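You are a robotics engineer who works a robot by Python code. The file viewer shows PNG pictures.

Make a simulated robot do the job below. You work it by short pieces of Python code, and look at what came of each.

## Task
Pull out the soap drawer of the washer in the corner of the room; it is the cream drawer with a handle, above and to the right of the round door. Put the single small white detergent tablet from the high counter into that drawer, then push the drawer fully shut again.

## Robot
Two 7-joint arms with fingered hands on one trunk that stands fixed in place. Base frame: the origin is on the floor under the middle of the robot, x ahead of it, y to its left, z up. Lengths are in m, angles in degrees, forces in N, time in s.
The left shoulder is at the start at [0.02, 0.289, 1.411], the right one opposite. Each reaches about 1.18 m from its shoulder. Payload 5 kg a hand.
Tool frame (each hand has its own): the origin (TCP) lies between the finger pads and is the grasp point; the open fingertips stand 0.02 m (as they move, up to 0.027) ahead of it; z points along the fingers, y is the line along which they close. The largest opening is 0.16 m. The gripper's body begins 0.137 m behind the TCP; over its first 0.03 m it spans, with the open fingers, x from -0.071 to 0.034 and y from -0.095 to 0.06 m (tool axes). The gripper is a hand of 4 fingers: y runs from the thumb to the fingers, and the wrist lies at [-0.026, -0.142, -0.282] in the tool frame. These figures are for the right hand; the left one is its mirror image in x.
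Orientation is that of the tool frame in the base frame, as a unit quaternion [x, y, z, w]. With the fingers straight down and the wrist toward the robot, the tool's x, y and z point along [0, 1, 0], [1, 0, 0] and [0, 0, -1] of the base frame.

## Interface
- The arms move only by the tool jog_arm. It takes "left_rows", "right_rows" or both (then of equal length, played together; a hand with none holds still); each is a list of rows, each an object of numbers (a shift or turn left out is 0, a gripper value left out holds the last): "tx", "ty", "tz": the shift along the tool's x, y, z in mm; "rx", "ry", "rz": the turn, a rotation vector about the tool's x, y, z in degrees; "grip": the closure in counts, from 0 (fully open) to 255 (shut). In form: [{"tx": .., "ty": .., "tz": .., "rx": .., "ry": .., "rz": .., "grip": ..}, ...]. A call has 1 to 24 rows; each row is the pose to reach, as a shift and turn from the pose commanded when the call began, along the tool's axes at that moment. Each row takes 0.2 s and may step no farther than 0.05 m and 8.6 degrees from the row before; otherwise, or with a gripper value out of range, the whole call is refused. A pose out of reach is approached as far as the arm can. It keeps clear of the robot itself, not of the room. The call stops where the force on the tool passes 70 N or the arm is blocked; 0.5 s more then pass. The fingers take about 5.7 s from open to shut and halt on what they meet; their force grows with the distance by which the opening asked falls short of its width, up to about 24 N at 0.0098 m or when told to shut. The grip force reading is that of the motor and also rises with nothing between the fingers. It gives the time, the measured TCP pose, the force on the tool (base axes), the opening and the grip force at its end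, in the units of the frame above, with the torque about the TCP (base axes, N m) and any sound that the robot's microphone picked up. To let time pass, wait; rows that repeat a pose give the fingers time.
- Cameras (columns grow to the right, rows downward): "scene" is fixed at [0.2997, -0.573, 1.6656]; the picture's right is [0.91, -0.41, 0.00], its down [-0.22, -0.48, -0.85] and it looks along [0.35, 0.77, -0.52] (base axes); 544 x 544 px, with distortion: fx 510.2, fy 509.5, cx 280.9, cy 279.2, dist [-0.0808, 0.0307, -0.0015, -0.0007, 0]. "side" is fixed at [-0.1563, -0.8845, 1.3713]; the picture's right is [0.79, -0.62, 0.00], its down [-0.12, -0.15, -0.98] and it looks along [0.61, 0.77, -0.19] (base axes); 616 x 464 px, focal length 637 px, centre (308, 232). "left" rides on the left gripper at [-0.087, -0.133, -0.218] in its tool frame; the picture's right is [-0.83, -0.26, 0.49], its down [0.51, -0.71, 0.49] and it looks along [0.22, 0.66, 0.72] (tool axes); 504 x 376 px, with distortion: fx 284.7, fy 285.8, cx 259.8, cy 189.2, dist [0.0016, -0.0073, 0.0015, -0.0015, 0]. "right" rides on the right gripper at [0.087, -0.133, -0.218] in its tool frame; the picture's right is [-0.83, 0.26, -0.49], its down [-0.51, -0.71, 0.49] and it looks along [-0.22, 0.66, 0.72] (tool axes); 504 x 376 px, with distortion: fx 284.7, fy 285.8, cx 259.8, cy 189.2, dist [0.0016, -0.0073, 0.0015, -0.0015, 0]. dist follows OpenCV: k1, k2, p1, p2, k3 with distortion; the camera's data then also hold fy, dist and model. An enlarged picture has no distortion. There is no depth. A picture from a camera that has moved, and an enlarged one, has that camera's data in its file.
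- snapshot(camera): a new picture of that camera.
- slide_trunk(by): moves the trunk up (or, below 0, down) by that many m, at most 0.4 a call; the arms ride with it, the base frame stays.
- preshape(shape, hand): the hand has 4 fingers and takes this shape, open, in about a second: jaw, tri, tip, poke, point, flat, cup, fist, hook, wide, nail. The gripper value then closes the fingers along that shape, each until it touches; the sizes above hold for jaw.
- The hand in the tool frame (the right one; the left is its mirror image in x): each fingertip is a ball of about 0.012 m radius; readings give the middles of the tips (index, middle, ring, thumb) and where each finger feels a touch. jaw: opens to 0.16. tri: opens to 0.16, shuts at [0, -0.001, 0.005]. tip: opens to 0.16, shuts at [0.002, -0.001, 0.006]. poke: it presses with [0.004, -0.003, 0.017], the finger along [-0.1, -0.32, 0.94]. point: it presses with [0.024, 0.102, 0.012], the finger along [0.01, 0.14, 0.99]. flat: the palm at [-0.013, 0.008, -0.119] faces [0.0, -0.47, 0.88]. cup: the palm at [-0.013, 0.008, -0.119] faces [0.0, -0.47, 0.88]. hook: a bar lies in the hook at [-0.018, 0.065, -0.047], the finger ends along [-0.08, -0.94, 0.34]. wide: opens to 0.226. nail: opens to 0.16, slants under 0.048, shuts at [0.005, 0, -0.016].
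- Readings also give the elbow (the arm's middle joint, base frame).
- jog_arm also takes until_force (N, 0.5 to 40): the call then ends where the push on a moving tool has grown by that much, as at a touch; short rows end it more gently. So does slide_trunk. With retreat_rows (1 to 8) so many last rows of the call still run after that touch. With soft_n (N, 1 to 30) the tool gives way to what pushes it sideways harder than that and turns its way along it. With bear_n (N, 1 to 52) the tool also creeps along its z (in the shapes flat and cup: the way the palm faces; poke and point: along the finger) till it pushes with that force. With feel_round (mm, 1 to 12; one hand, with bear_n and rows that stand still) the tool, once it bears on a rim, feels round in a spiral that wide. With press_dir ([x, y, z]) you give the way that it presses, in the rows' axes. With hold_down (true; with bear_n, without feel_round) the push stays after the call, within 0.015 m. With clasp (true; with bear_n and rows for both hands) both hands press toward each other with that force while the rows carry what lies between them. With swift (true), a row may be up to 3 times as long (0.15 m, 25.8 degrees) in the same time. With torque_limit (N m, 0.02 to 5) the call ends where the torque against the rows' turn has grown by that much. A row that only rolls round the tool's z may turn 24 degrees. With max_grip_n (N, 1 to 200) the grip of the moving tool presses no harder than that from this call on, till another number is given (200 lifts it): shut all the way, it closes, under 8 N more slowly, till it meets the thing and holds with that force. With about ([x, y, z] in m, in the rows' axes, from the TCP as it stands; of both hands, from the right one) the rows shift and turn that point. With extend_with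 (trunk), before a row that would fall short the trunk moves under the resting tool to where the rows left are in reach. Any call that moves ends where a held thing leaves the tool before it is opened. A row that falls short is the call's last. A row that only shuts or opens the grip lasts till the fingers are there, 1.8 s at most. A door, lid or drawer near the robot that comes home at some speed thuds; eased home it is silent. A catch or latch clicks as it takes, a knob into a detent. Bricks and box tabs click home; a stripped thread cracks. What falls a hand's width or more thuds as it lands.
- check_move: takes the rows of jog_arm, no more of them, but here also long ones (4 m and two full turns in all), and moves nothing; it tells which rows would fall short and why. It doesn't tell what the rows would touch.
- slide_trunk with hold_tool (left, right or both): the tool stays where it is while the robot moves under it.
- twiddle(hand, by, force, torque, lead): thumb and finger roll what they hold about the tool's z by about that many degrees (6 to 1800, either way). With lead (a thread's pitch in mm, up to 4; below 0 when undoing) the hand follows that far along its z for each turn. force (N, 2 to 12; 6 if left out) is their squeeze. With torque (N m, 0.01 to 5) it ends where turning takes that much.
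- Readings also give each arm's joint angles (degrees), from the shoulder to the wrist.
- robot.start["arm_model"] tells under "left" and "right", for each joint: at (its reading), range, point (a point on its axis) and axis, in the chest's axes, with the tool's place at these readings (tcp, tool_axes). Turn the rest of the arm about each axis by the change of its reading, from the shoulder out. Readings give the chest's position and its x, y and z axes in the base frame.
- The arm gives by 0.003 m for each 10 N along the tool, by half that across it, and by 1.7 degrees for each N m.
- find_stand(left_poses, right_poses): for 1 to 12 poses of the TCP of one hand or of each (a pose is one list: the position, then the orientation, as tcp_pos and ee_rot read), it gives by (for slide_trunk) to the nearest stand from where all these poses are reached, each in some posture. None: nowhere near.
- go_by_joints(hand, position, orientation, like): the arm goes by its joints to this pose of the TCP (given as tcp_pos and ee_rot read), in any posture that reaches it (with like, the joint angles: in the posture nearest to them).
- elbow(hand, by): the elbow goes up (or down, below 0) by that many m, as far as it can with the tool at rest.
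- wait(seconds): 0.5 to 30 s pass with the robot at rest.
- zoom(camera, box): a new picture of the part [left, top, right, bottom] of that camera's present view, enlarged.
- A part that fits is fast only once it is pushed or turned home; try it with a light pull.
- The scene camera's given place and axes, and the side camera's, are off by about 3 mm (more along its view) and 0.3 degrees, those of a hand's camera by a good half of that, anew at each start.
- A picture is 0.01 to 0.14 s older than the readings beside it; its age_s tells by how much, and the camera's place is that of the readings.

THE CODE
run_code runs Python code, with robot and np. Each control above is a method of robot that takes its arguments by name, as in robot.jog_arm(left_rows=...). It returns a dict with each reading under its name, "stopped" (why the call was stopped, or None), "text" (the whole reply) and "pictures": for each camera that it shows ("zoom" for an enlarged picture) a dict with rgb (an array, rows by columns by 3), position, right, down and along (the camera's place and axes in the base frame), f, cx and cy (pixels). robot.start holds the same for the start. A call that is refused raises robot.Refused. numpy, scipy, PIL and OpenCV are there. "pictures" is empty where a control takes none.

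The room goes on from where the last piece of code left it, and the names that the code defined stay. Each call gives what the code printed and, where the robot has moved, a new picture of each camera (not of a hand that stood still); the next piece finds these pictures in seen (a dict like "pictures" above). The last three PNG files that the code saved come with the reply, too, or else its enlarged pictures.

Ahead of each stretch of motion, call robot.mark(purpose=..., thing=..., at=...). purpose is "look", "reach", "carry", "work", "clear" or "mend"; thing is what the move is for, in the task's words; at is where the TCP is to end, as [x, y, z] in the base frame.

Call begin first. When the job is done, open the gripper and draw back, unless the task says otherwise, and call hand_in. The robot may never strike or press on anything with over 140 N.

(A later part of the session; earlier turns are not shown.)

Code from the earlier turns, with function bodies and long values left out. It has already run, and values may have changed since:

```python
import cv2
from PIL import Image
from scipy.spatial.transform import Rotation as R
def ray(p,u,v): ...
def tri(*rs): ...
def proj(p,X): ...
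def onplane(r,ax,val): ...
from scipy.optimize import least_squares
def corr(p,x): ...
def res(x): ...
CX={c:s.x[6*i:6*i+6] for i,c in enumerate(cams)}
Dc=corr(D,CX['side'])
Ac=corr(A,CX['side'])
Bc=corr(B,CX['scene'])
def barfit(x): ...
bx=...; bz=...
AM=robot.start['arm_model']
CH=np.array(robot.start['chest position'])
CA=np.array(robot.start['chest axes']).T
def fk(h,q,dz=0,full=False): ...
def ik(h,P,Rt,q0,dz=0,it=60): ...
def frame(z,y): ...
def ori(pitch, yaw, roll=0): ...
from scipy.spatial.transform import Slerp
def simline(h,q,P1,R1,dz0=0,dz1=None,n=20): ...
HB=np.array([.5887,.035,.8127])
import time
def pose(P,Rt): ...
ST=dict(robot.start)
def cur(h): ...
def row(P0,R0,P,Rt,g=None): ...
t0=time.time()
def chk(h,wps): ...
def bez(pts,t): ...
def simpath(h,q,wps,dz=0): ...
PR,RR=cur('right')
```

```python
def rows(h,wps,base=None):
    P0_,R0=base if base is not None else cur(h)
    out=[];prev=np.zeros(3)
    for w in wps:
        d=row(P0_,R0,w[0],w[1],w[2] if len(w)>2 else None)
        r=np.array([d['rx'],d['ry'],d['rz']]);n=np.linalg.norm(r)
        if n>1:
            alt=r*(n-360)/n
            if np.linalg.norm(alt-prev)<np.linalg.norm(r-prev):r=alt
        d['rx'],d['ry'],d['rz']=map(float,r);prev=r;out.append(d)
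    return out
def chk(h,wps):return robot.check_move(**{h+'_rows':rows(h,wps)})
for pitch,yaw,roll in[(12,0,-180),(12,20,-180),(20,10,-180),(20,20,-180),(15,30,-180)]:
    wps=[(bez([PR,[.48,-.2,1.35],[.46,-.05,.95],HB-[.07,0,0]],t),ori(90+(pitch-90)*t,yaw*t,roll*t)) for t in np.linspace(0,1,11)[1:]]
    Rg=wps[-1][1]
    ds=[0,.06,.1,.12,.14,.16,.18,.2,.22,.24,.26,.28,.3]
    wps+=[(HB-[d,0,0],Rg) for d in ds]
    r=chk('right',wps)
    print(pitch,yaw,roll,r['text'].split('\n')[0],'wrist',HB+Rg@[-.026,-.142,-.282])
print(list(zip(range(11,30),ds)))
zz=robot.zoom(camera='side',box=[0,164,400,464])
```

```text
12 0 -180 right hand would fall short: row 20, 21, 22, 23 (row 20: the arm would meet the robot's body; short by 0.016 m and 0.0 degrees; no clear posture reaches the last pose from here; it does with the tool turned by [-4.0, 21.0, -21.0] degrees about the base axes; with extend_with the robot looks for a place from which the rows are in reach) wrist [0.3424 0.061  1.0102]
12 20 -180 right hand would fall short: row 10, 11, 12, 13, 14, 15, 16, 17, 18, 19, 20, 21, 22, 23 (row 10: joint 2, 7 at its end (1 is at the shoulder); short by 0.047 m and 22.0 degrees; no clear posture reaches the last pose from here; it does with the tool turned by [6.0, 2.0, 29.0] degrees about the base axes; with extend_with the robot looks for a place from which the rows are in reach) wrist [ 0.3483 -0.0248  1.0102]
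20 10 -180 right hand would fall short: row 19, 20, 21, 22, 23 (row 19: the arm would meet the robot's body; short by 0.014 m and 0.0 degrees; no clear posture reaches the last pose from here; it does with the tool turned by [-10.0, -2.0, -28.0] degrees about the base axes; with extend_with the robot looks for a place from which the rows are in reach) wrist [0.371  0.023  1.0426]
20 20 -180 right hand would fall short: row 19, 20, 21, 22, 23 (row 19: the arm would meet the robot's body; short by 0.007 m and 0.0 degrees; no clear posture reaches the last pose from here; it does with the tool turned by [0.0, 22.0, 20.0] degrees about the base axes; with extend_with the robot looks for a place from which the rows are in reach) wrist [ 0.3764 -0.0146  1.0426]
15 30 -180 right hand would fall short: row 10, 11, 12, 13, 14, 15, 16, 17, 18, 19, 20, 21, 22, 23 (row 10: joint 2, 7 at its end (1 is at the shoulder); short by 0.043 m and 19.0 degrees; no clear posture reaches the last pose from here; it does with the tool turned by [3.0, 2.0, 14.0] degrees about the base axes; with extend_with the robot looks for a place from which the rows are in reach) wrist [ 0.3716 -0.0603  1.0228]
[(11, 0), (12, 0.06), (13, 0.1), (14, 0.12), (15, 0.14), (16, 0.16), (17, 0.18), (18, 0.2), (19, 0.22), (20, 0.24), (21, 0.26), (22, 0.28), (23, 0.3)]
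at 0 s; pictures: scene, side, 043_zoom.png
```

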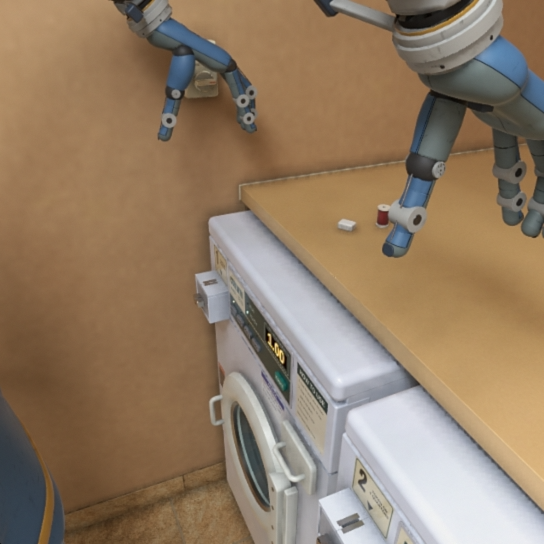

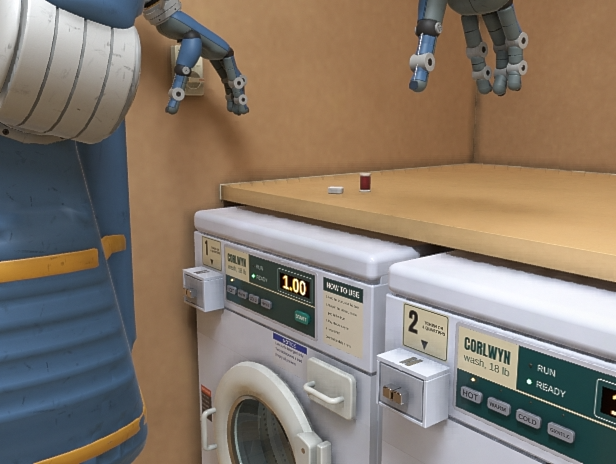

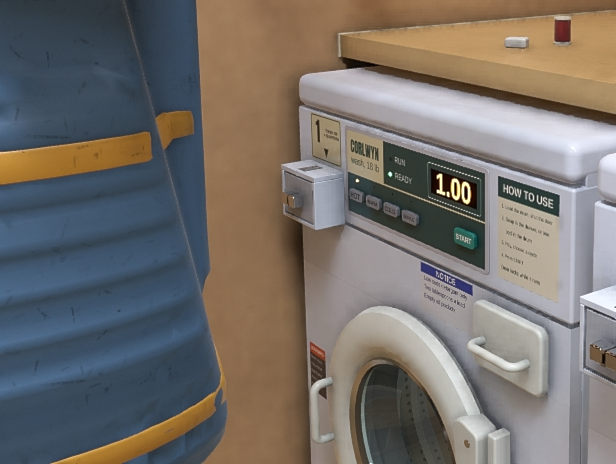

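```python
BOX={'w1':([.62,-.075,0],[1.3,.61,1.115]),'w2':([.60,-.8,0],[1.3,-.095,1.115]),'cb2':([.535,-.275,.865],[.62,-.155,.967]),
'cb1':([.55,.46,.865],[.63,.58,.967]),'counter':([.735,-1.5,1.125],[1.6,.65,1.167]),'door':([.575,.04,.2],[.63,.52,.70]),'door2':([.575,.13,.2],[.63,.45,.79]),'wall':([-1,.64,0],[2,.7,3]),'sw':([.6,.60,1.37],[.72,.65,1.52])}
def handpts(h,w):
    s=1 if h=='right' else -1;o=w/2+.012
    p=[([.011,o,.01],.014),([-.048,o,.005],.014),([0,-o,.01],.014),([.02,max(.06,o),-.05],.022),([-.06,max(.06,o),-.05],.022),([0,-max(.06,o),-.06],.025),([-.02,-.02,-.15],.07),([.087,-.133,-.218],.04),([-.026,-.1,-.225],.06),([-.026,-.142,-.282],.07)]
    return [(np.array(a)*[s,1,1],r) for a,r in p]
def clear(h,wps,w=None):
    out={}
    for i,x in enumerate(wps):
        ww=w if w is not None else .16*(1-x[2]/255)
        for j,(a,r) in enumerate(handpts(h,ww)):
            X=x[0]+x[1]@a
            for n,(lo,hi) in BOX.items():
                d=np.linalg.norm(np.maximum(0,np.maximum(np.array(lo)-X,X-np.array(hi))))-r
                if d<out.get(n,(.12,))[0]:out[n]=(round(float(d),3),i,j)
    return out
def ease(n,k=2):
    w=np.ones(n)
    for i in range(k):w[i]=w[n-1-i]=(i+1)/(k+1)
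    return np.cumsum(w)/w.sum()
def steps(h,wps):
    a=[cur(h)]+[w[:2] for w in wps]
    return max(np.linalg.norm(x[0]-y[0]) for x,y in zip(a,a[1:])),max(np.degrees(R.from_matrix(x[1].T@y[1]).magnitude()) for x,y in zip(a,a[1:]))
RG=ori(15,3,-180)
rv=R.from_matrix(RR.T@RG).as_rotvec()
if rv[2]>0:rv=rv*(np.linalg.norm(rv)-2*np.pi)/np.linalg.norm(rv)
print(np.degrees(rv))
PRE=HB-[.07,0,0]
for mid in([[.5,-.15,1.38],[.46,.0,.98]],[[.48,-.2,1.35],[.46,-.05,.95]],[[.52,-.1,1.33],[.47,.03,.98]]):
    wps=[(bez([PR]+mid+[PRE],t),RR@R.from_rotvec(rv*t).as_matrix(),190*t) for t in ease(24)]
    print(steps('right',wps),clear('right',wps))
    print(chk('right',wps)['text'].split('\n')[0])
    print(chk('right',wps[1::2]+[(HB-[d,0,0],RG) for d in(0,.05,.1,.15,.18)])['text'].split('\n')[0])
    qs,e=simpath('right',ST['right_joint angles'],[w[:2] for w in wps]);print(qs[3::4].round(),e,wps[11][1][:,2])
```

```text
[  -2.8824 -111.1815 -144.6883]
(np.float64(0.037439275325996446), np.float64(8.295217410453928)) {'w1': (0.044, 12, 1), 'w2': (0.071, 11, 1), 'cb2': (0.111, 16, 2), 'door2': (0.064, 23, 1), 'door': (0.083, 23, 0)}
every row is in reach
every row is in reach
[[ 168.    2.   19.  110.  -37.  -28.   20.]
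 [ 168.   -3.   28.  124.  -67.  -21.   29.]
 [ 161.  -19.   36.  131. -113.  -22.   59.]
 [ 129.  -21.   42.  127. -125.  -53.   36.]
 [ 101.  -21.   36.  115. -136.  -68.    1.]
 [  89.  -21.   30.  105. -143.  -67.  -24.]] 9.683413215528216e-05 [ 0.5076 -0.5961 -0.6221]
(np.float64(0.03712682667556859), np.float64(8.295217410453928)) {'w1': (0.042, 11, 1), 'w2': (0.036, 11, 1), 'cb2': (0.079, 16, 2), 'door2': (0.064, 23, 1), 'door': (0.083, 23, 0)}
every row is in reach
every row is in reach
[[ 168.    5.   19.  112.  -42.  -27.   23.]
 [ 168.   -2.   25.  129.  -78.  -18.   38.]
 [ 154.  -13.   35.  136. -123.  -31.   64.]
 [ 127.  -21.   38.  130. -132.  -54.   42.]
 [ 100.  -21.   34.  116. -139.  -67.    4.]
 [  89.  -21.   30.  105. -143.  -67.  -24.]] 9.560019275013376e-05 [ 0.5076 -0.5961 -0.6221]
(np.float64(0.035382872577671365), np.float64(8.295217410453928)) {'w1': (0.028, 11, 1), 'w2': (0.081, 13, 2), 'counter': (0.109, 8, 1), 'door2': (0.064, 22, 1), 'door': (0.083, 23, 0)}
every row is in reach
every row is in reach
[[ 168.   -5.   15.  109.  -22.  -23.    9.]
 [ 168.  -13.   26.  122.  -57.  -14.   24.]
 [ 156.  -21.   38.  127. -110.  -25.   56.]
 [ 125.  -21.   43.  123. -123.  -55.   32.]
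 [ 100.  -21.   37.  113. -136.  -68.   -1.]
 [  89.  -21.   30.  105. -143.  -67.  -24.]] 9.337680413733937e-05 [ 0.5076 -0.5961 -0.6221]
at 0 s; pictures: scene, side
```

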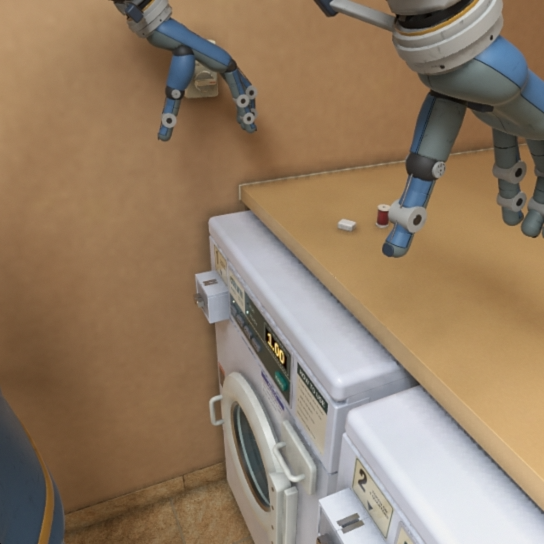

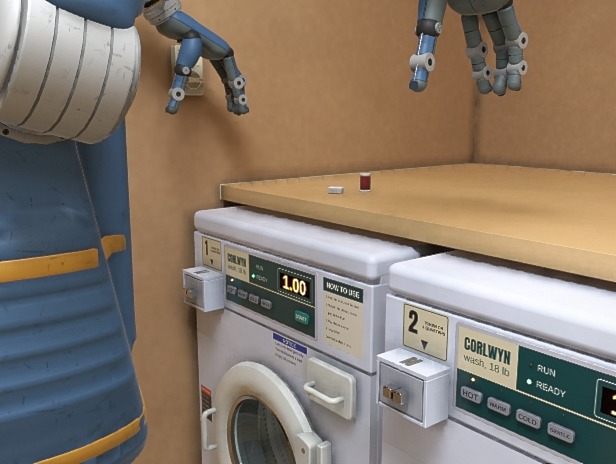

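```python
def upd(r,hs=('left','right')):
    ST.update({k:v for k,v in r.items() if k!='pictures'})
    print('t',r.get('t'),'stopped',r['stopped'])
    for l in r['text'].split('\n'):
        if l.startswith(tuple(h+'_' for h in('left','right') if h not in hs)) or l.startswith(('chest axes','t:')):continue
        print('  ',l)
    return r
def jog(h,wps,base=None,**k):return upd(robot.jog_arm(**{h+'_rows':rows(h,wps,base)},**k),(h,))
mid=[[.48,-.14,1.38],[.45,0,.98]]
wps=[(bez([PR]+mid+[PRE],t),RR@R.from_rotvec(rv*t).as_matrix(),195*min(1,t*1.05)) for t in ease(24)]
c=chk('right',wps)['text'];print(c,clear('right',wps))
if c.startswith('every'):
    robot.mark(purpose='reach',thing='soap drawer handle',at=PRE.tolist())
    r=jog('right',wps)
```

```text
every row is in reach
right fingertips at the last pose, as now bent (base frame): [[0.499, 0.021, 0.725], [0.498, 0.051, 0.723], [0.491, 0.08, 0.724], [0.544, 0.035, 0.903]] {'w1': (0.056, 12, 1), 'w2': (0.078, 11, 1), 'cb2': (0.115, 16, 2), 'door2': (0.064, 23, 1), 'door': (0.084, 23, 0)}
t 6.2 stopped None
   right_tcp_pos: [0.5171, 0.033, 0.8125]
   right_ee_rot: [0.575, -0.545, 0.421, -0.441]
   right_contact_force: [-0.4, 0.4, 0.2]
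   right_wrist_torque: [0.04, -0.01, 0.0]
   right_gripper_width: 0.0387
   right_finger_force: 0.1
   right_shape: jaw
   right_fingertips: [[0.0098, 0.031, 0.0052], [-0.0191, 0.0313, 0.0059], [-0.0478, 0.0323, 0.0002], [-0.0002, -0.0327, 0.0053]]
   right_joint angles: [85.7, -15.8, 34.0, 106.6, -145.5, -71.8, -29.1]
   right_elbow: [0.4419, -0.1513, 1.3526]
   right joints allow a turn about the tool's z of: [20.0, -80.0]
   trunk travel left (down, up): [-0.413, 0.277]
   chest position: [0.0084, 0.0026, 1.4107]
at 6 s; pictures: scene, right, side
```

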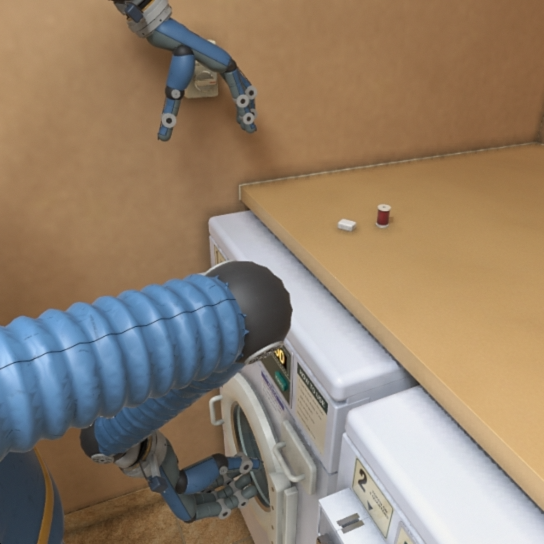

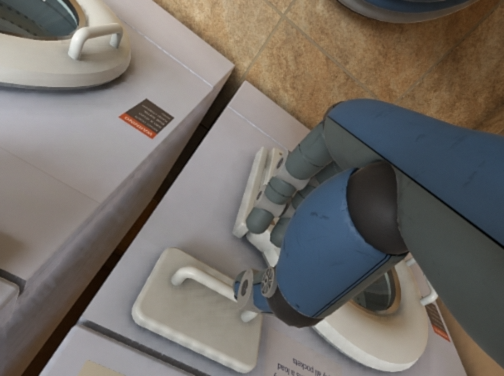

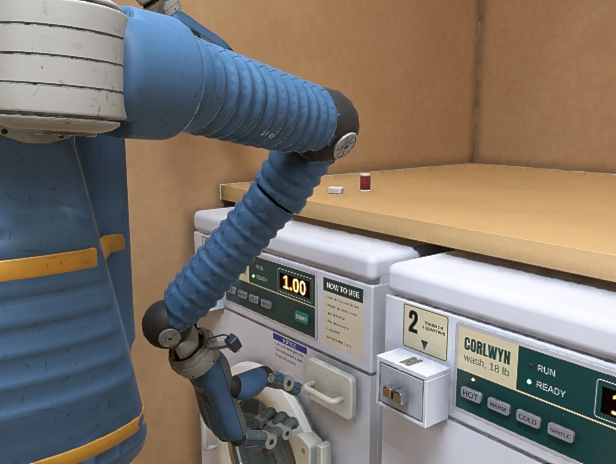

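```python
def overlay(p,segs,dots=()):
    im=np.ascontiguousarray(p['rgb']).copy()
    for a,b in segs:cv2.line(im,tuple(int(v) for v in proj(p,a)),tuple(int(v) for v in proj(p,b)),(255,0,0),1)
    for a,rr in dots:
        cv2.circle(im,tuple(int(v) for v in proj(p,a)),max(2,int(rr*p['f']/((np.array(a)-p['position'])@p['along']))),(0,255,0),1)
    return im
def tips(h):
    P,Rt=cur(h);return [(P+Rt@np.array(t),.012) for t in ST[h+'_fingertips']]
def hsegs(d=0):return [([bx-d,-.01,bz],[bx-d,.08,bz]),([bx-d,-.01,bz],[.614-d,-.01,bz]),([bx-d,.08,bz],[.614-d,.08,bz])]
def zm(c,box):
    p=robot.zoom(camera=c,box=box)['pictures']['zoom']
    return corr(p,CX[c]) if c in('side','scene') else p
a=zm('right',[120,200,320,350]);b=zm('side',[240,350,380,455]);c=zm('scene',[205,410,325,530])
for n,p in zip('abc',(a,b,c)):Image.fromarray(overlay(p,hsegs(),tips('right'))).save(n+'.png')
```

```text
at 6 s; pictures: a.png, b.png, c.png
```

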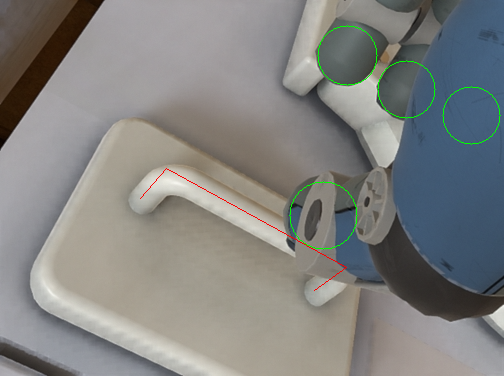

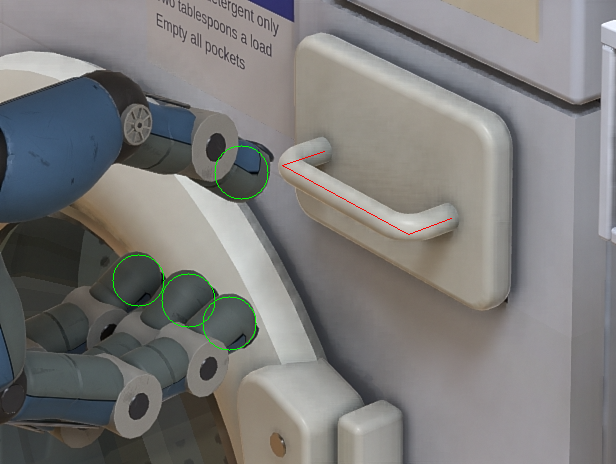

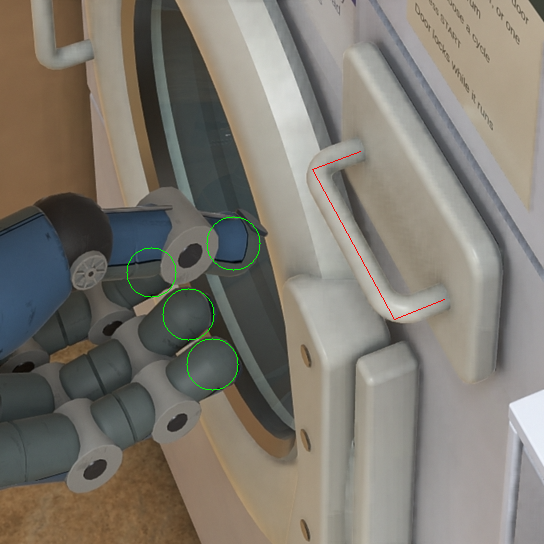

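```python
def line(h,P1,R1=None,n=8,g=None,k=2,via=()):
    P0_,R0=cur(h)
    if R1 is None:R1=R0
    sl=Slerp([0,1],R.from_matrix([R0,R1]));out=[]
    for t in np.clip(ease(n,k),0,1):
        w=(bez([P0_]+list(via)+[P1],t),sl(t).as_matrix())
        if g is not None:w+=(g[0]+(g[1]-g[0])*t,)
        out.append(w)
    return out
RG=ori(11,2,-180);PG=np.array([.5865,.030,.814])
wps=line('right',PG,RG,8,(195,210))
c=chk('right',wps+[(PG-[d,0,0],RG) for d in(.05,.1,.15,.18)])['text'];print(c)
if c.startswith('every'):
    robot.mark(purpose='reach',thing='soap drawer handle',at=PG.tolist())
    r=jog('right',wps,until_force=5)
    if not r['stopped']:
        r=upd(robot.jog_arm(right_rows=[{'grip':255}]*2),('right',))
    b=zm('side',[250,350,390,455]);c=zm('scene',[225,410,345,530])
```

```text
every row is in reach
right fingertips at the last pose, as now bent (base frame): [[0.407, 0.02, 0.784], [0.406, 0.049, 0.784], [0.399, 0.078, 0.784], [0.418, 0.03, 0.847]]
t 9.6 stopped None
   right_tcp_pos: [0.5865, 0.0287, 0.8155]
   right_ee_rot: [0.557, -0.536, 0.439, -0.457]
   right_contact_force: [-0.4, -0.8, -0.6]
   right_wrist_torque: [0.01, 0.0, 0.0]
   right_gripper_width: 0.0309
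   right_finger_force: 0.0
   right_shape: jaw
   right_fingertips: [[0.0109, 0.0267, 0.0061], [-0.0193, 0.0258, 0.0054], [-0.0497, 0.0278, -0.0002], [0.0, -0.0274, 0.0045]]
   right_joint angles: [85.7, -13.3, 33.5, 100.4, -147.9, -68.8, -32.3]
   right_elbow: [0.4479, -0.1681, 1.3481]
   right joints allow a turn about the tool's z of: [20.0, -90.0]
   trunk travel left (down, up): [-0.413, 0.277]
   chest position: [0.0094, 0.0032, 1.4096]
t 11.9 stopped None
   right_tcp_pos: [0.5857, 0.0311, 0.8153]
   right_ee_rot: [0.558, -0.534, 0.44, -0.457]
   right_contact_force: [-0.1, 1.5, 0.5]
   right_mean force: [-0.52, 0.26, -0.4]
   right_wrist_torque: [-0.12, 0.01, 0.08]
   right_gripper_width: 0.0094
   right_finger_force: 24.3
   right_shape: jaw
   right_fingertips: [[0.0113, 0.0181, 0.0068], [-0.0188, 0.0182, 0.0053], [-0.0492, 0.0162, -0.0001], [0.0005, -0.0142, 0.0039]]
   right_touch: [[0.0116, 0.0079, 0.0043], [-0.0192, 0.0084, 0.0052], [-0.0447, 0.0071, 0.0038], [-0.0002, -0.0049, 0.0043]]
   right_joint angles: [85.7, -13.4, 33.4, 100.3, -147.7, -68.8, -32.5]
   right_elbow: [0.447, -0.1687, 1.3494]
   right joints allow a turn about the tool's z of: [20.0, -90.0]
   trunk travel left (down, up): [-0.413, 0.277]
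   chest position: [0.0093, 0.0034, 1.4096]
at 12 s; pictures: scene, right, side, 061_zoom.png, 062_zoom.png
```

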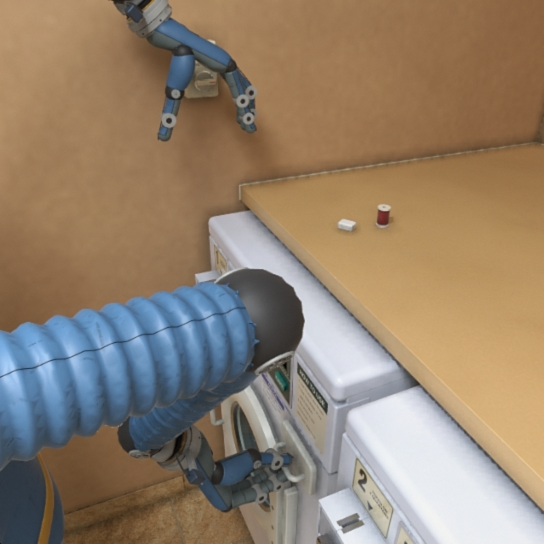

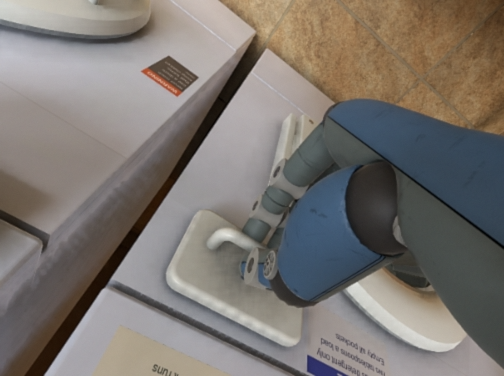

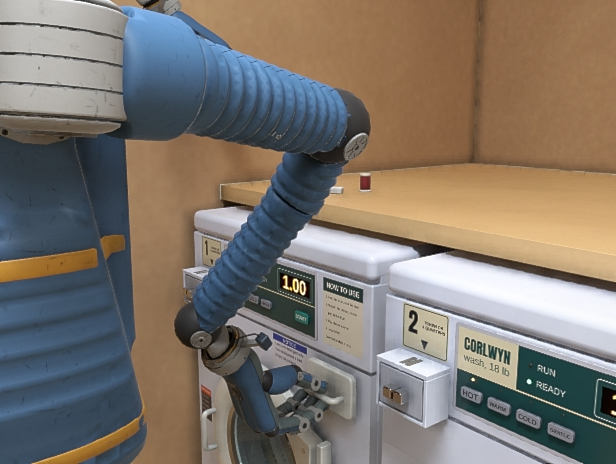

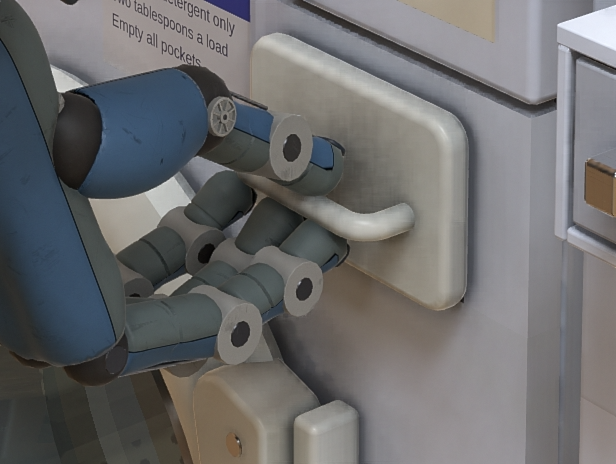

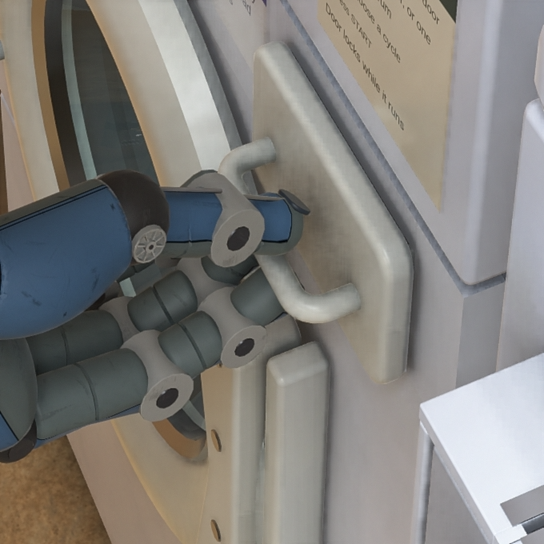

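```python
PSHUT,RH=cur('right')
robot.mark(purpose='work',thing='soap drawer',at=(PSHUT-[.14,0,0]).tolist())
r=jog('right',line('right',PSHUT-[.14,0,0],n=20),until_force=14)
```

```text
t 17.7 stopped stopped in row 18 (right hand): the force on the tool changed by as much as was asked; the commanded pose now lies on the row's line, as far along as the tool got
   right_tcp_pos: [0.4763, 0.0304, 0.8154]
   right_ee_rot: [0.558, -0.533, 0.443, -0.457]
   right_contact_force: [2.1, -1.5, 0.4]
   right_wrist_torque: [-0.11, -0.01, 0.11]
   right_gripper_width: 0.009
   right_finger_force: 23.6
   right_shape: jaw
   right_fingertips: [[0.009, 0.0167, 0.0062], [-0.0188, 0.0182, 0.0053], [-0.0481, 0.0137, -0.0003], [0.0005, -0.0142, 0.0039]]
   right_touch: [[0.0096, 0.0083, 0.0068], [-0.0193, 0.008, 0.0068], [-0.0448, 0.0065, 0.0042], [0.0001, -0.0037, 0.0062]]
   right_joint angles: [79.2, -15.0, 35.5, 108.6, -149.9, -83.6, -28.7]
   right_elbow: [0.4325, -0.1548, 1.3036]
   right joints allow a turn about the tool's z of: [20.0, -70.0]
   trunk travel left (down, up): [-0.413, 0.277]
   chest position: [0.0093, 0.0035, 1.4102]
   stopped in row 18 (right hand): the force on the tool changed by as much as was asked; the commanded pose now lies on the row's line, as far along as the tool got
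at 18 s; pictures: scene, right, side
```

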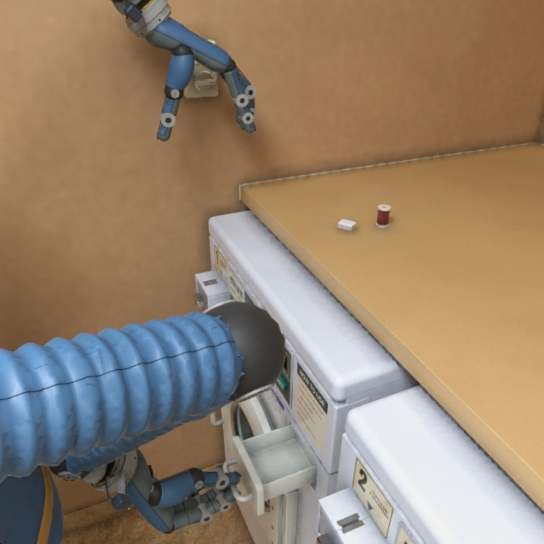

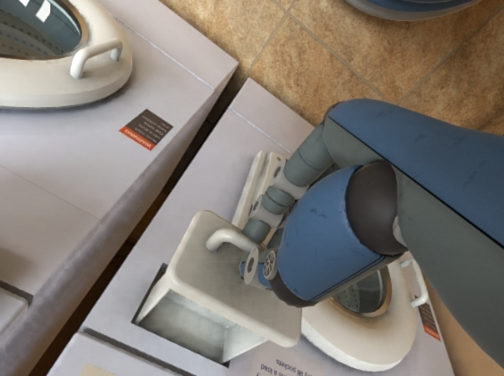

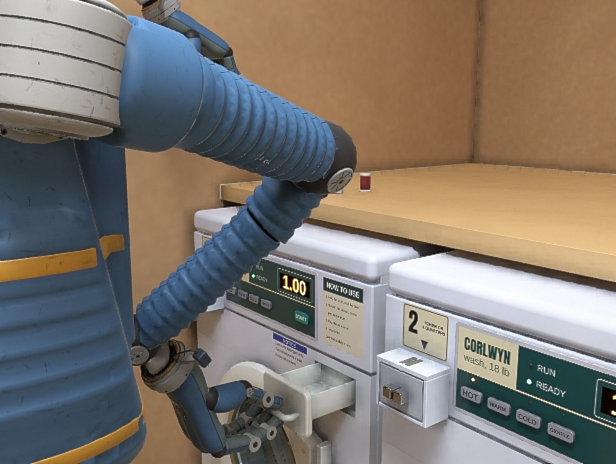

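```python
a=zm('right',[110,226,310,376]);b=zm('side',[245,345,375,443]);c=zm('scene',[215,405,335,525])
```

```text
at 18 s; pictures: 066_zoom.png, 067_zoom.png, 068_zoom.png
```

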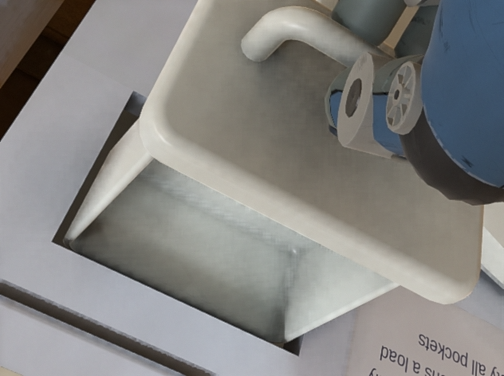

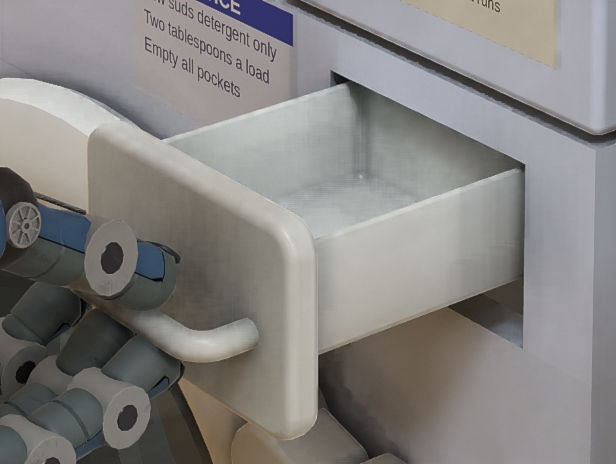

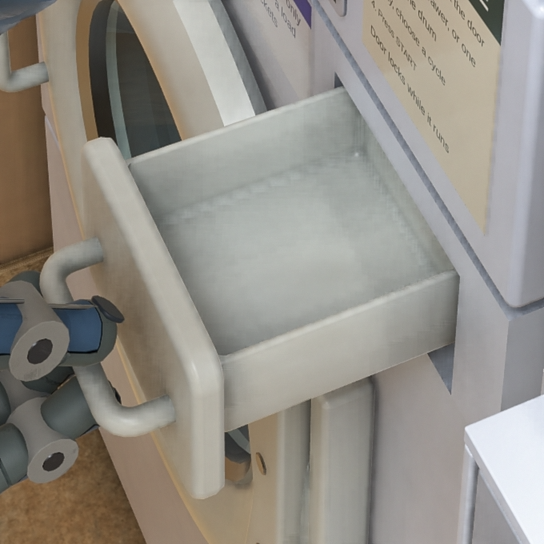

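```python
print('floor far corner',tri(ray(a,294,251),ray(b,361,177),ray(c,357,154)))
print('rim far',tri(ray(a,286,341),ray(b,349,84),ray(c,344,88)))
print('rim near',tri(ray(a,68,240),ray(b,520,171),ray(c,455,273)))
print('rim near front',onplane(ray(c,221,360),2,.845),onplane(ray(c,128,161),2,.845))
print('front top',onplane(ray(c,100,143),1,.099),onplane(ray(c,205,365),1,-.029))
Z=zm('scene',[322,200,372,250]);Z2=zm('left',[318,108,378,153])
print(cur('left'),ST['left_joint angles'])
```

```text
floor far corner (array([0.6386, 0.0857, 0.8089]), [0.000838346559899298, 0.0010820502451040904, 0.0003900565092599685])
rim far (array([0.6341, 0.0908, 0.8519]), [0.0008620119897118492, 0.0014903103635354666, 0.0009402544998072784])
rim near (array([ 0.6335, -0.0225,  0.8513]), [0.0018398022853542918, 0.0015748940178079848, 0.0006670456623917218])
rim near front [ 0.5245 -0.0169  0.845 ] [0.5259 0.0979 0.845 ]
front top [0.5133 0.099  0.8618] [ 0.5125 -0.029   0.8636]
(array([0.6056, 0.4702, 1.3761]), array([[ 0.0014,  1.    , -0.0028],
       [ 1.    , -0.0014, -0.0028],
       [-0.0028, -0.0028, -1.    ]])) [155.0, -18.0, -48.3, 111.5, -107.3, 52.3, 102.3]
at 18 s; pictures: 069_zoom.png, 070_zoom.png
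```

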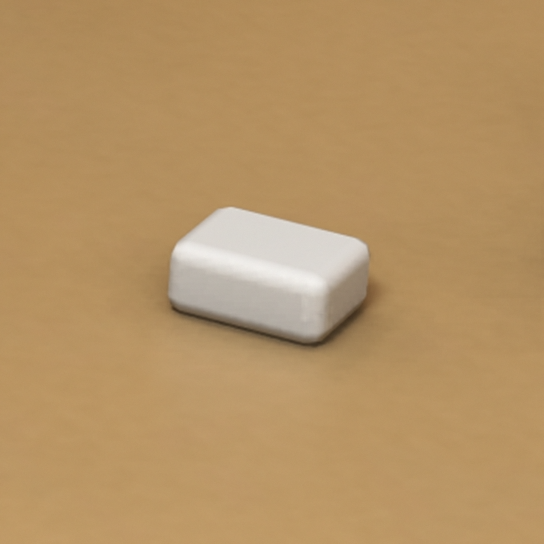

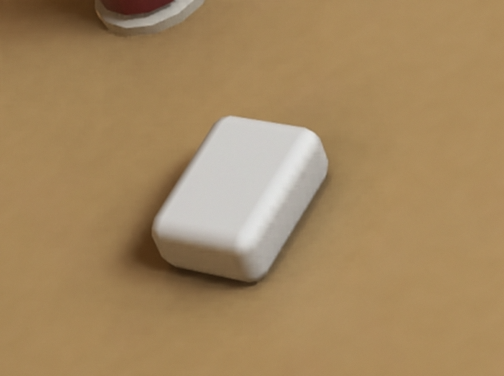

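```python
def mask_hull(p,seed):
    im=cv2.GaussianBlur(p['rgb'],(3,3),0).astype(float)
    m=((im[...,2]/(im[...,0]+1))>.72).astype(np.uint8)
    n,lab=cv2.connectedComponents(m);u,v=[int(x) for x in seed]
    ys,xs=np.nonzero(lab==lab[v,u]);return np.c_[xs,ys].astype(float)
DIRS=np.array([[np.cos(t),np.sin(t)] for t in np.radians(np.arange(0,360,10))])
def fit_tab(ps,x0):
    hs=[(mask_hull(p,proj(p,x0[:3]))@DIRS.T).max(0) for p in ps]
    def rs(x):
        out=[];rr=x[7]
        Rz=R.from_euler('z',x[3]).as_matrix()
        cs=[x[:3]+Rz@(np.array([i,j,k])*(x[4:7]/2-rr)) for i in(-1,1) for j in(-1,1) for k in(-1,1)]
        for n,(p,hh) in enumerate(zip(ps,hs)):
            sc=p['f']/((x[:3]-p['position'])@p['along'])
            uv=np.array([proj(p,c_) for c_ in cs])+x[8+2*n:10+2*n]*sc
            out+=list(((uv@DIRS.T).max(0)+rr*sc-hh)/sc*1000)
        return np.r_[out,x[8:]*300]
    s=least_squares(rs,np.r_[x0,np.zeros(2*len(ps))],x_scale=.001);return s.x,np.std(s.fun)
xt,e=fit_tab([Z,corr(Z2,CX['left']),Dc],np.array([.866,.306,1.174,.6,.025,.036,.014,.003]))
print(xt,np.degrees(xt[3]),e)
TB=xt[:3].copy();YT=np.degrees(xt[3])
PL,RL=cur('left')
RT=ori(90,YT)
def rot(ax,a):return R.from_euler(ax,a,degrees=True).as_matrix()
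w1=line('left',TB+[0,0,.06],RT,6,via=[[.8,.34,1.37]])+[(TB,RT),(TB+[0,0,.08],RT)]
for yaw,tilt in[(0,15),(-30,15),(-60,15),(-90,15)]:
    RD=rot('y',-tilt)@ori(90,yaw)
    PD=np.array([.575,.035,.82])
    w2=[(np.array([.65,.22,1.25]),rot('y',-tilt/3)@ori(90,(YT+yaw)/2)),(np.array([.52,.12,1.12]),RD),(np.array([.55,.04,.92]),RD),(PD,RD)]
    qs,e=simpath('left',ST['left_joint angles'],w1+w2)
    o=fk('left',qs[-1],0,True)
    print(yaw,tilt,chk('left',w1+w2)['text'].split('\n')[0],'\n',qs[[6,8,9,11]].round(),round(e,3),o[2][3],o[2][5])
print(fk('right',ST['right_joint angles'],0,True)[2])
```

```text
[ 0.8661  0.307   1.1737  0.5722  0.0261  0.0329  0.0142  0.0024 -0.0002
  0.0001  0.0003 -0.0004 -0.0001 -0.0007] 32.78402879990511 0.5021387963244041
0 15 left hand would fall short: row 5, 6, 7, 8, 9, 10, 11, 12 (row 5: joint 2, 7 at its end (1 is at the shoulder); short by 0.049 m and 6.0 degrees; another posture of the arm reaches the last pose; with extend_with the robot looks for a place from which the rows are in reach) 
 [[ 128.  -21.  -28.   85. -125.   19.  170.]
 [ 162.  -19.   -0.  122. -127.    1.  157.]
 [ 147.   -7.   26.  142. -145.  -51.  166.]
 [ 100.  -18.   18.  111. -153.  -68.  170.]] 0.05 [0.4435 0.1422 1.4541] [0.3644 0.0614 1.0555]
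-30 15 left hand would fall short: row 5, 6, 7, 8, 9, 11, 12 (row 5: joint 2, 7 at its end (1 is at the shoulder); short by 0.049 m and 6.0 degrees; another posture of the arm reaches the last pose; with extend_with the robot looks for a place from which the rows are in reach) 
 [[ 128.  -21.  -28.   85. -125.   19.  170.]
 [ 161.   -2.    6.  122. -126.   -6.  132.]
 [ 138.   25.   28.  142. -162.  -45.  121.]
 [  74.   30.   66.  110. -162.  -61.   79.]] 0.08 [0.4047 0.4868 1.2881] [0.4463 0.1156 1.109 ]
-60 15 left hand would fall short: row 5, 6, 7, 8, 9 (row 5: joint 2, 7 at its end (1 is at the shoulder); short by 0.049 m and 6.0 degrees; another posture of the arm reaches the last pose; with extend_with the robot looks for a place from which the rows are in reach) 
 [[ 128.  -21.  -28.   85. -125.   19.  170.]
 [ 159.    9.    7.  121. -134.   -3.  119.]
 [ 138.   36.   28.  137. -162.  -21.   85.]
 [  63.   38.   76.  109. -162.  -36.   40.]] 0.05 [0.3501 0.5399 1.2377] [0.4554 0.1716 1.0799]
-90 15 left hand would fall short: row 5, 6, 7, 8, 9 (row 5: joint 2, 7 at its end (1 is at the shoulder); short by 0.049 m and 6.0 degrees; another posture of the arm reaches the last pose; with extend_with the robot looks for a place from which the rows are in reach) 
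 [[ 128.  -21.  -28.   85. -125.   19.  170.]
 [ 158.   15.    7.  118. -141.    5.  108.]
 [ 141.   27.   23.  126. -162.    8.   65.]
 [  93.   22.   40.  100. -162.   -6.   48.]] 0.05 [0.4444 0.4384 1.4101] [0.5276 0.1775 1.0992]
[array([ 0.0216, -0.2087,  1.4113]), array([ 0.0215, -0.2896,  1.4113]), array([ 0.1489, -0.2548,  1.387 ]), array([ 0.4355, -0.1545,  1.3036]), array([ 0.3858, -0.0805,  1.2002]), array([0.221 , 0.0456, 1.0112]), array([0.2582, 0.0469, 0.9706])]
at 18 s; pictures: scene, side
```

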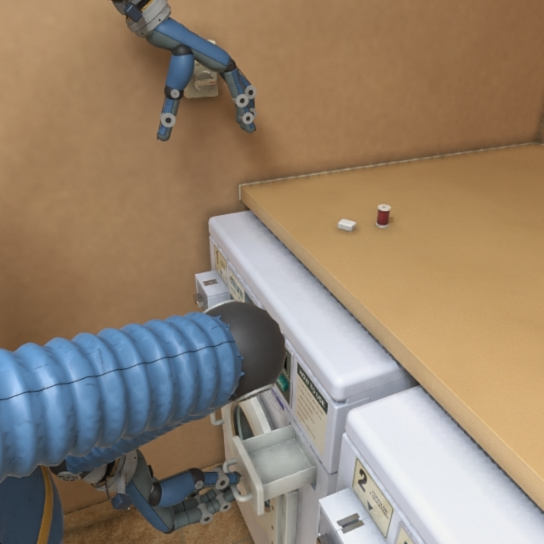

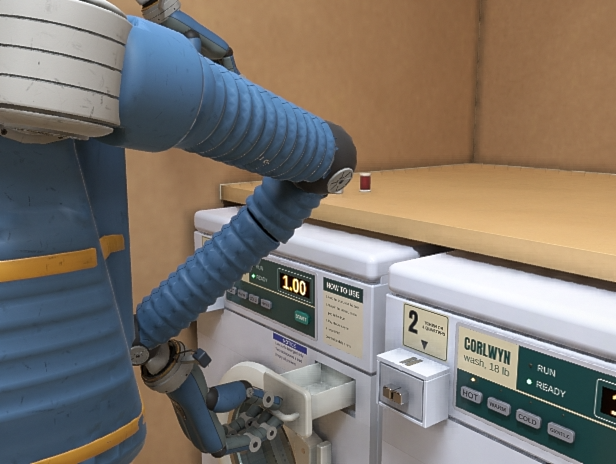

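```python
PT=TB+[0,0,.05]
robot.mark(purpose='reach',thing='detergent tablet',at=PT.tolist())
r=upd(robot.preshape(shape='nail',hand='left'),('left',))
rng=np.random.default_rng(0);rg=np.array(AM['left']['range'])
def allik(h,P,Rt,n=150):
    out=[]
    for i in range(n):
        q,e=ik(h,P,Rt,rng.uniform(rg[:,0],rg[:,1]),it=40)
        if e<1e-3 and all(np.abs(q-x).max()>8 for x in out):out.append(q)
    return out
q0=np.array(ST['left_joint angles'])
S=sorted(allik('left',PT,RT),key=lambda q:np.linalg.norm(q-q0))
for q in S[:16]:print(q.round(),round(np.linalg.norm(q-q0)),fk('left',q,0,True)[2][3])
```

```text
t 18.6 stopped None
   left_tcp_pos: [0.6061, 0.4707, 1.3756]
   left_ee_rot: [0.707, 0.707, -0.002, 0.0]
   left_contact_force: [0.2, 0.0, 0.3]
   left_wrist_torque: [0.01, -0.01, 0.01]
   left_gripper_width: 0.1509
   left_finger_force: 0.1
   left_shape: nail
   left_fingertips: [[-0.0017, 0.091, 0.0038], [0.0157, -0.0046, -0.0694], [0.0452, -0.0112, -0.0806], [-0.0002, -0.0934, 0.0029]]
   left_joint angles: [154.9, -18.0, -48.3, 111.5, -107.3, 52.3, 102.4]
   left_elbow: [0.2226, 0.1724, 1.794]
   trunk travel left (down, up): [-0.413, 0.277]
   chest position: [0.0096, 0.0035, 1.4102]
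[134.   3.   8.  77. -52. -36.  72.] 131 [0.3677 0.3036 1.6963]
[129.  16.  28.  77. -77. -50.  81.] 144 [0.3769 0.3964 1.6631]
[133. -15. -15.  77.  -2. -28.  40.] 156 [0.3634 0.1834 1.6821]
[131. -19. -22.  77.  13. -28.  30.] 169 [0.3637 0.1558 1.6693]
[120.  27.  51.  77. -96. -65.  83.] 169 [0.3894 0.4671 1.5959]
[ 113.   31.   63.   77. -104.  -73.   81.] 184 [0.3962 0.4899 1.5541]
[ 107.   33.   75.   77. -111.  -79.   79.] 197 [0.4019 0.5024 1.5156]
[  97.   34.   92.   77. -122.  -87.   75.] 217 [0.41   0.5083 1.4573]
[  89.   33.  104.   77. -130.  -92.   71.] 232 [0.4155 0.5032 1.4137]
[  81.   30.  118.   77. -139.  -98.   66.] 248 [0.421  0.4877 1.3663]
[  76.   28.  127.   77. -147. -101.   61.] 259 [0.4243 0.4709 1.335 ]
[ 131.  -20.  -24.   77. -162.   29. -154.] 267 [0.364  0.1458 1.6635]
[123.  24.  44.  77.  89.  61. -97.] 302 [0.3857 0.45   1.6177]
[128.  18.  31.  77. 100.  52. -98.] 305 [0.3784 0.4069 1.6561]
[ 107.   33.   74.   77.   69.   78. -101.] 307 [0.4016 0.5018 1.518 ]
[ 131.   12.   22.   77.  110.   45. -100.] 310 [0.3734 0.3676 1.6782]
at 19 s; pictures: scene, left, side
```

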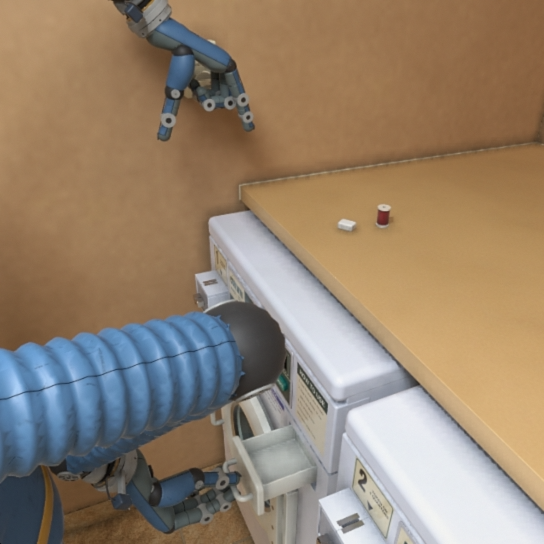

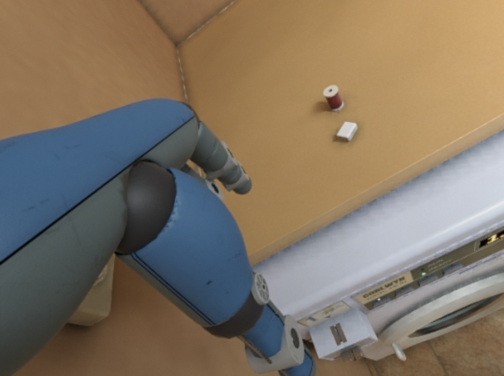

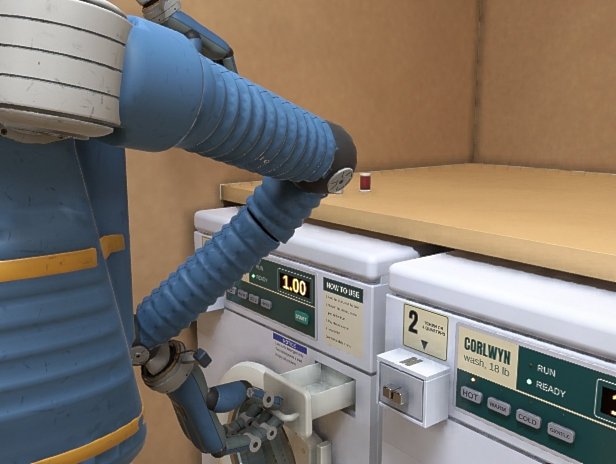

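```python
PL,RL=cur('left')
def jpath(h,q0,q1,P1,R1,n):
    P0_,R0=cur(h);a=fk(h,q0);b=fk(h,q1);out=[]
    for t in ease(n):
        p,r_=fk(h,q0+(q1-q0)*t)
        out.append((p+(P0_-a[0])*(1-t)+(P1-b[0])*t,r_))
    out[-1]=(P1,R1);return out
for q1 in S[:2]:
    w=jpath('left',q0,q1,PT,RT,20)
    print([x[0].round(3).tolist() for x in w[1::3]],[x[1][:,2].round(2).tolist() for x in w[1::3]],clear('left',w,.15))
    print(chk('left',w+[(TB,RT)])['text'].split('\n')[0])
for via in([[.7,.33,1.37]],[[.65,.3,1.33]],[[.72,.39,1.3]],[[.7,.25,1.3]]):
    for lead in(1,2):
        w=[(bez([PL]+via+[PT],t),ori(90,YT*(1-(1-t)**lead))) for t in ease(20)]
        print(via,lead,chk('left',w+[(TB,RT)])['text'].split('\n')[0][:150])
```

```text
[[0.643, 0.471, 1.368], [0.742, 0.46, 1.348], [0.819, 0.438, 1.329], [0.869, 0.412, 1.306], [0.891, 0.381, 1.277], [0.884, 0.341, 1.244], [0.866, 0.307, 1.224]] [[0.05, 0.04, -1.0], [0.17, 0.11, -0.98], [0.25, 0.15, -0.96], [0.27, 0.16, -0.95], [0.22, 0.15, -0.96], [0.11, 0.08, -0.99], [0.0, 0.0, -1.0]] {'wall': (0.077, 0, 9), 'sw': (0.041, 0, 6), 'counter': (0.033, 19, 2), 'w1': (0.085, 19, 2)}
every row is in reach
[[0.64, 0.469, 1.356], [0.734, 0.447, 1.303], [0.809, 0.41, 1.264], [0.86, 0.371, 1.238], [0.884, 0.339, 1.225], [0.882, 0.317, 1.222], [0.866, 0.307, 1.224]] [[0.02, 0.03, -1.0], [0.09, 0.1, -0.99], [0.16, 0.13, -0.98], [0.19, 0.13, -0.97], [0.17, 0.11, -0.98], [0.09, 0.06, -0.99], [0.0, 0.0, -1.0]] {'wall': (0.077, 0, 9), 'sw': (0.041, 0, 6), 'counter': (0.017, 14, 2), 'w1': (0.069, 14, 2)}
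every row is in reach
[[0.7, 0.33, 1.37]] 1 left hand would fall short: row 16, 17, 18, 19, 20, 21 (row 16: joint 2, 7 at its end (1 is at the shoulder); short by 0.022 m and 3.0 degrees; anothe
[[0.7, 0.33, 1.37]] 2 left hand would fall short: row 13, 14, 15, 16, 17, 18, 19, 20, 21 (row 13: joint 2, 7 at its end (1 is at the shoulder); short by 0.021 m and 2.0 deg
[[0.65, 0.3, 1.33]] 1 left hand would fall short: row 16, 17, 18, 19, 20, 21 (row 16: joint 2, 7 at its end (1 is at the shoulder); short by 0.024 m and 3.0 degrees; anothe
[[0.65, 0.3, 1.33]] 2 left hand would fall short: row 13, 14, 15, 16, 17, 18, 19, 20, 21 (row 13: joint 2, 7 at its end (1 is at the shoulder); short by 0.021 m and 2.0 deg
[[0.72, 0.39, 1.3]] 1 left hand would fall short: row 17, 18, 19, 20, 21 (row 17: joint 2, 7 at its end (1 is at the shoulder); short by 0.022 m and 3.0 degrees; another po
[[0.72, 0.39, 1.3]] 2 left hand would fall short: row 14, 15, 16, 17, 18, 19, 20, 21 (row 14: joint 2, 7 at its end (1 is at the shoulder); short by 0.011 m and 1.0 degrees
[[0.7, 0.25, 1.3]] 1 left hand would fall short: row 15, 16, 17, 18, 19, 20, 21 (row 15: joint 2, 7 at its end (1 is at the shoulder); short by 0.019 m and 3.0 degrees; an
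[[0.7, 0.25, 1.3]] 2 left hand would fall short: row 11, 12, 13, 14, 15, 16, 17, 18, 19, 20, 21 (row 11: joint 2, 7 at its end (1 is at the shoulder); short by 0.01 m and
at 22 s; pictures: scene, side
```

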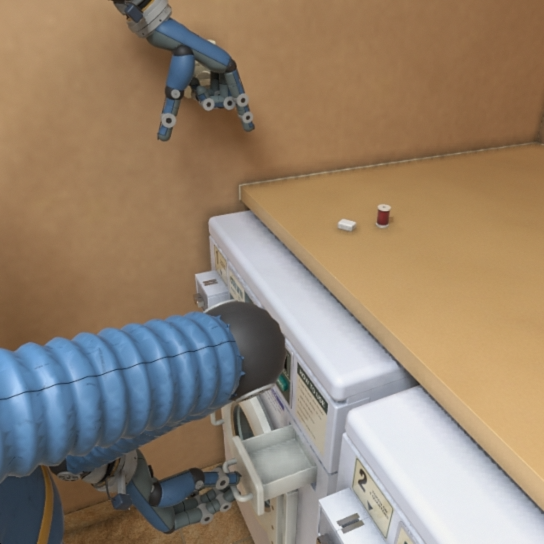

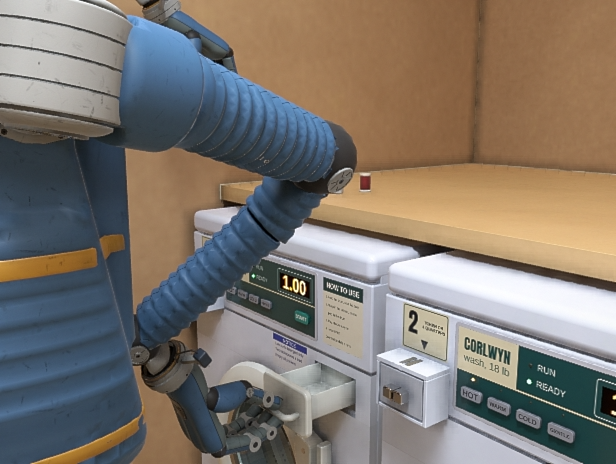

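```python
w=jpath('left',q0,S[0],PT,RT,22)
for yaw,tilt in[(-30,15),(-45,15),(-60,15),(-75,15),(-90,15)]:
    RD=rot('y',-tilt)@ori(90,yaw)
    w2=[(TB,RT),(TB+[-.02,0,.06],RT),(np.array([.75,.28,1.26]),ori(90,YT+(yaw-YT)*.25)),(np.array([.63,.22,1.24]),rot('y',-tilt/3)@ori(90,YT+(yaw-YT)*.55)),(np.array([.53,.13,1.13]),rot('y',-tilt*.7)@ori(90,YT+(yaw-YT)*.85)),(np.array([.55,.04,.92]),RD),(PD,RD)]
    print(yaw,chk('left',w[1::2]+w2)['text'].split('\n')[0])
wps=[(p,r_,190*(i+1)/22) for i,(p,r_) in enumerate(w)]
c=chk('left',wps)['text'];print(c,steps('left',wps))
if c.startswith('every'):
    r=upd(robot.jog_arm(left_rows=rows('left',wps)))
```

```text
-30 left hand would fall short: row 17, 18 (row 17: the arm would meet the other arm; short by 0.013 m and 1.0 degrees; another posture of the arm reaches the last pose; with extend_with the robot looks for a place from which the rows are in reach)
-45 every row is in reach
-60 every row is in reach
-75 every row is in reach
-90 every row is in reach
left hand would fall short: row 19, 20, 21, 22 (row 19: joint 2, 7 at its end (1 is at the shoulder); short by 0.019 m and 4.0 degrees; another posture of the arm reaches the last pose; with extend_with the robot looks for a place from which the rows are in reach)
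left fingertips at the last pose, as now bent (base frame): [[0.943, 0.354, 1.222], [0.853, 0.316, 1.298], [0.832, 0.337, 1.311], [0.787, 0.255, 1.222]] (np.float64(0.03254159917110661), np.float64(3.915783953475106))
at 25 s; pictures: scene, side
```

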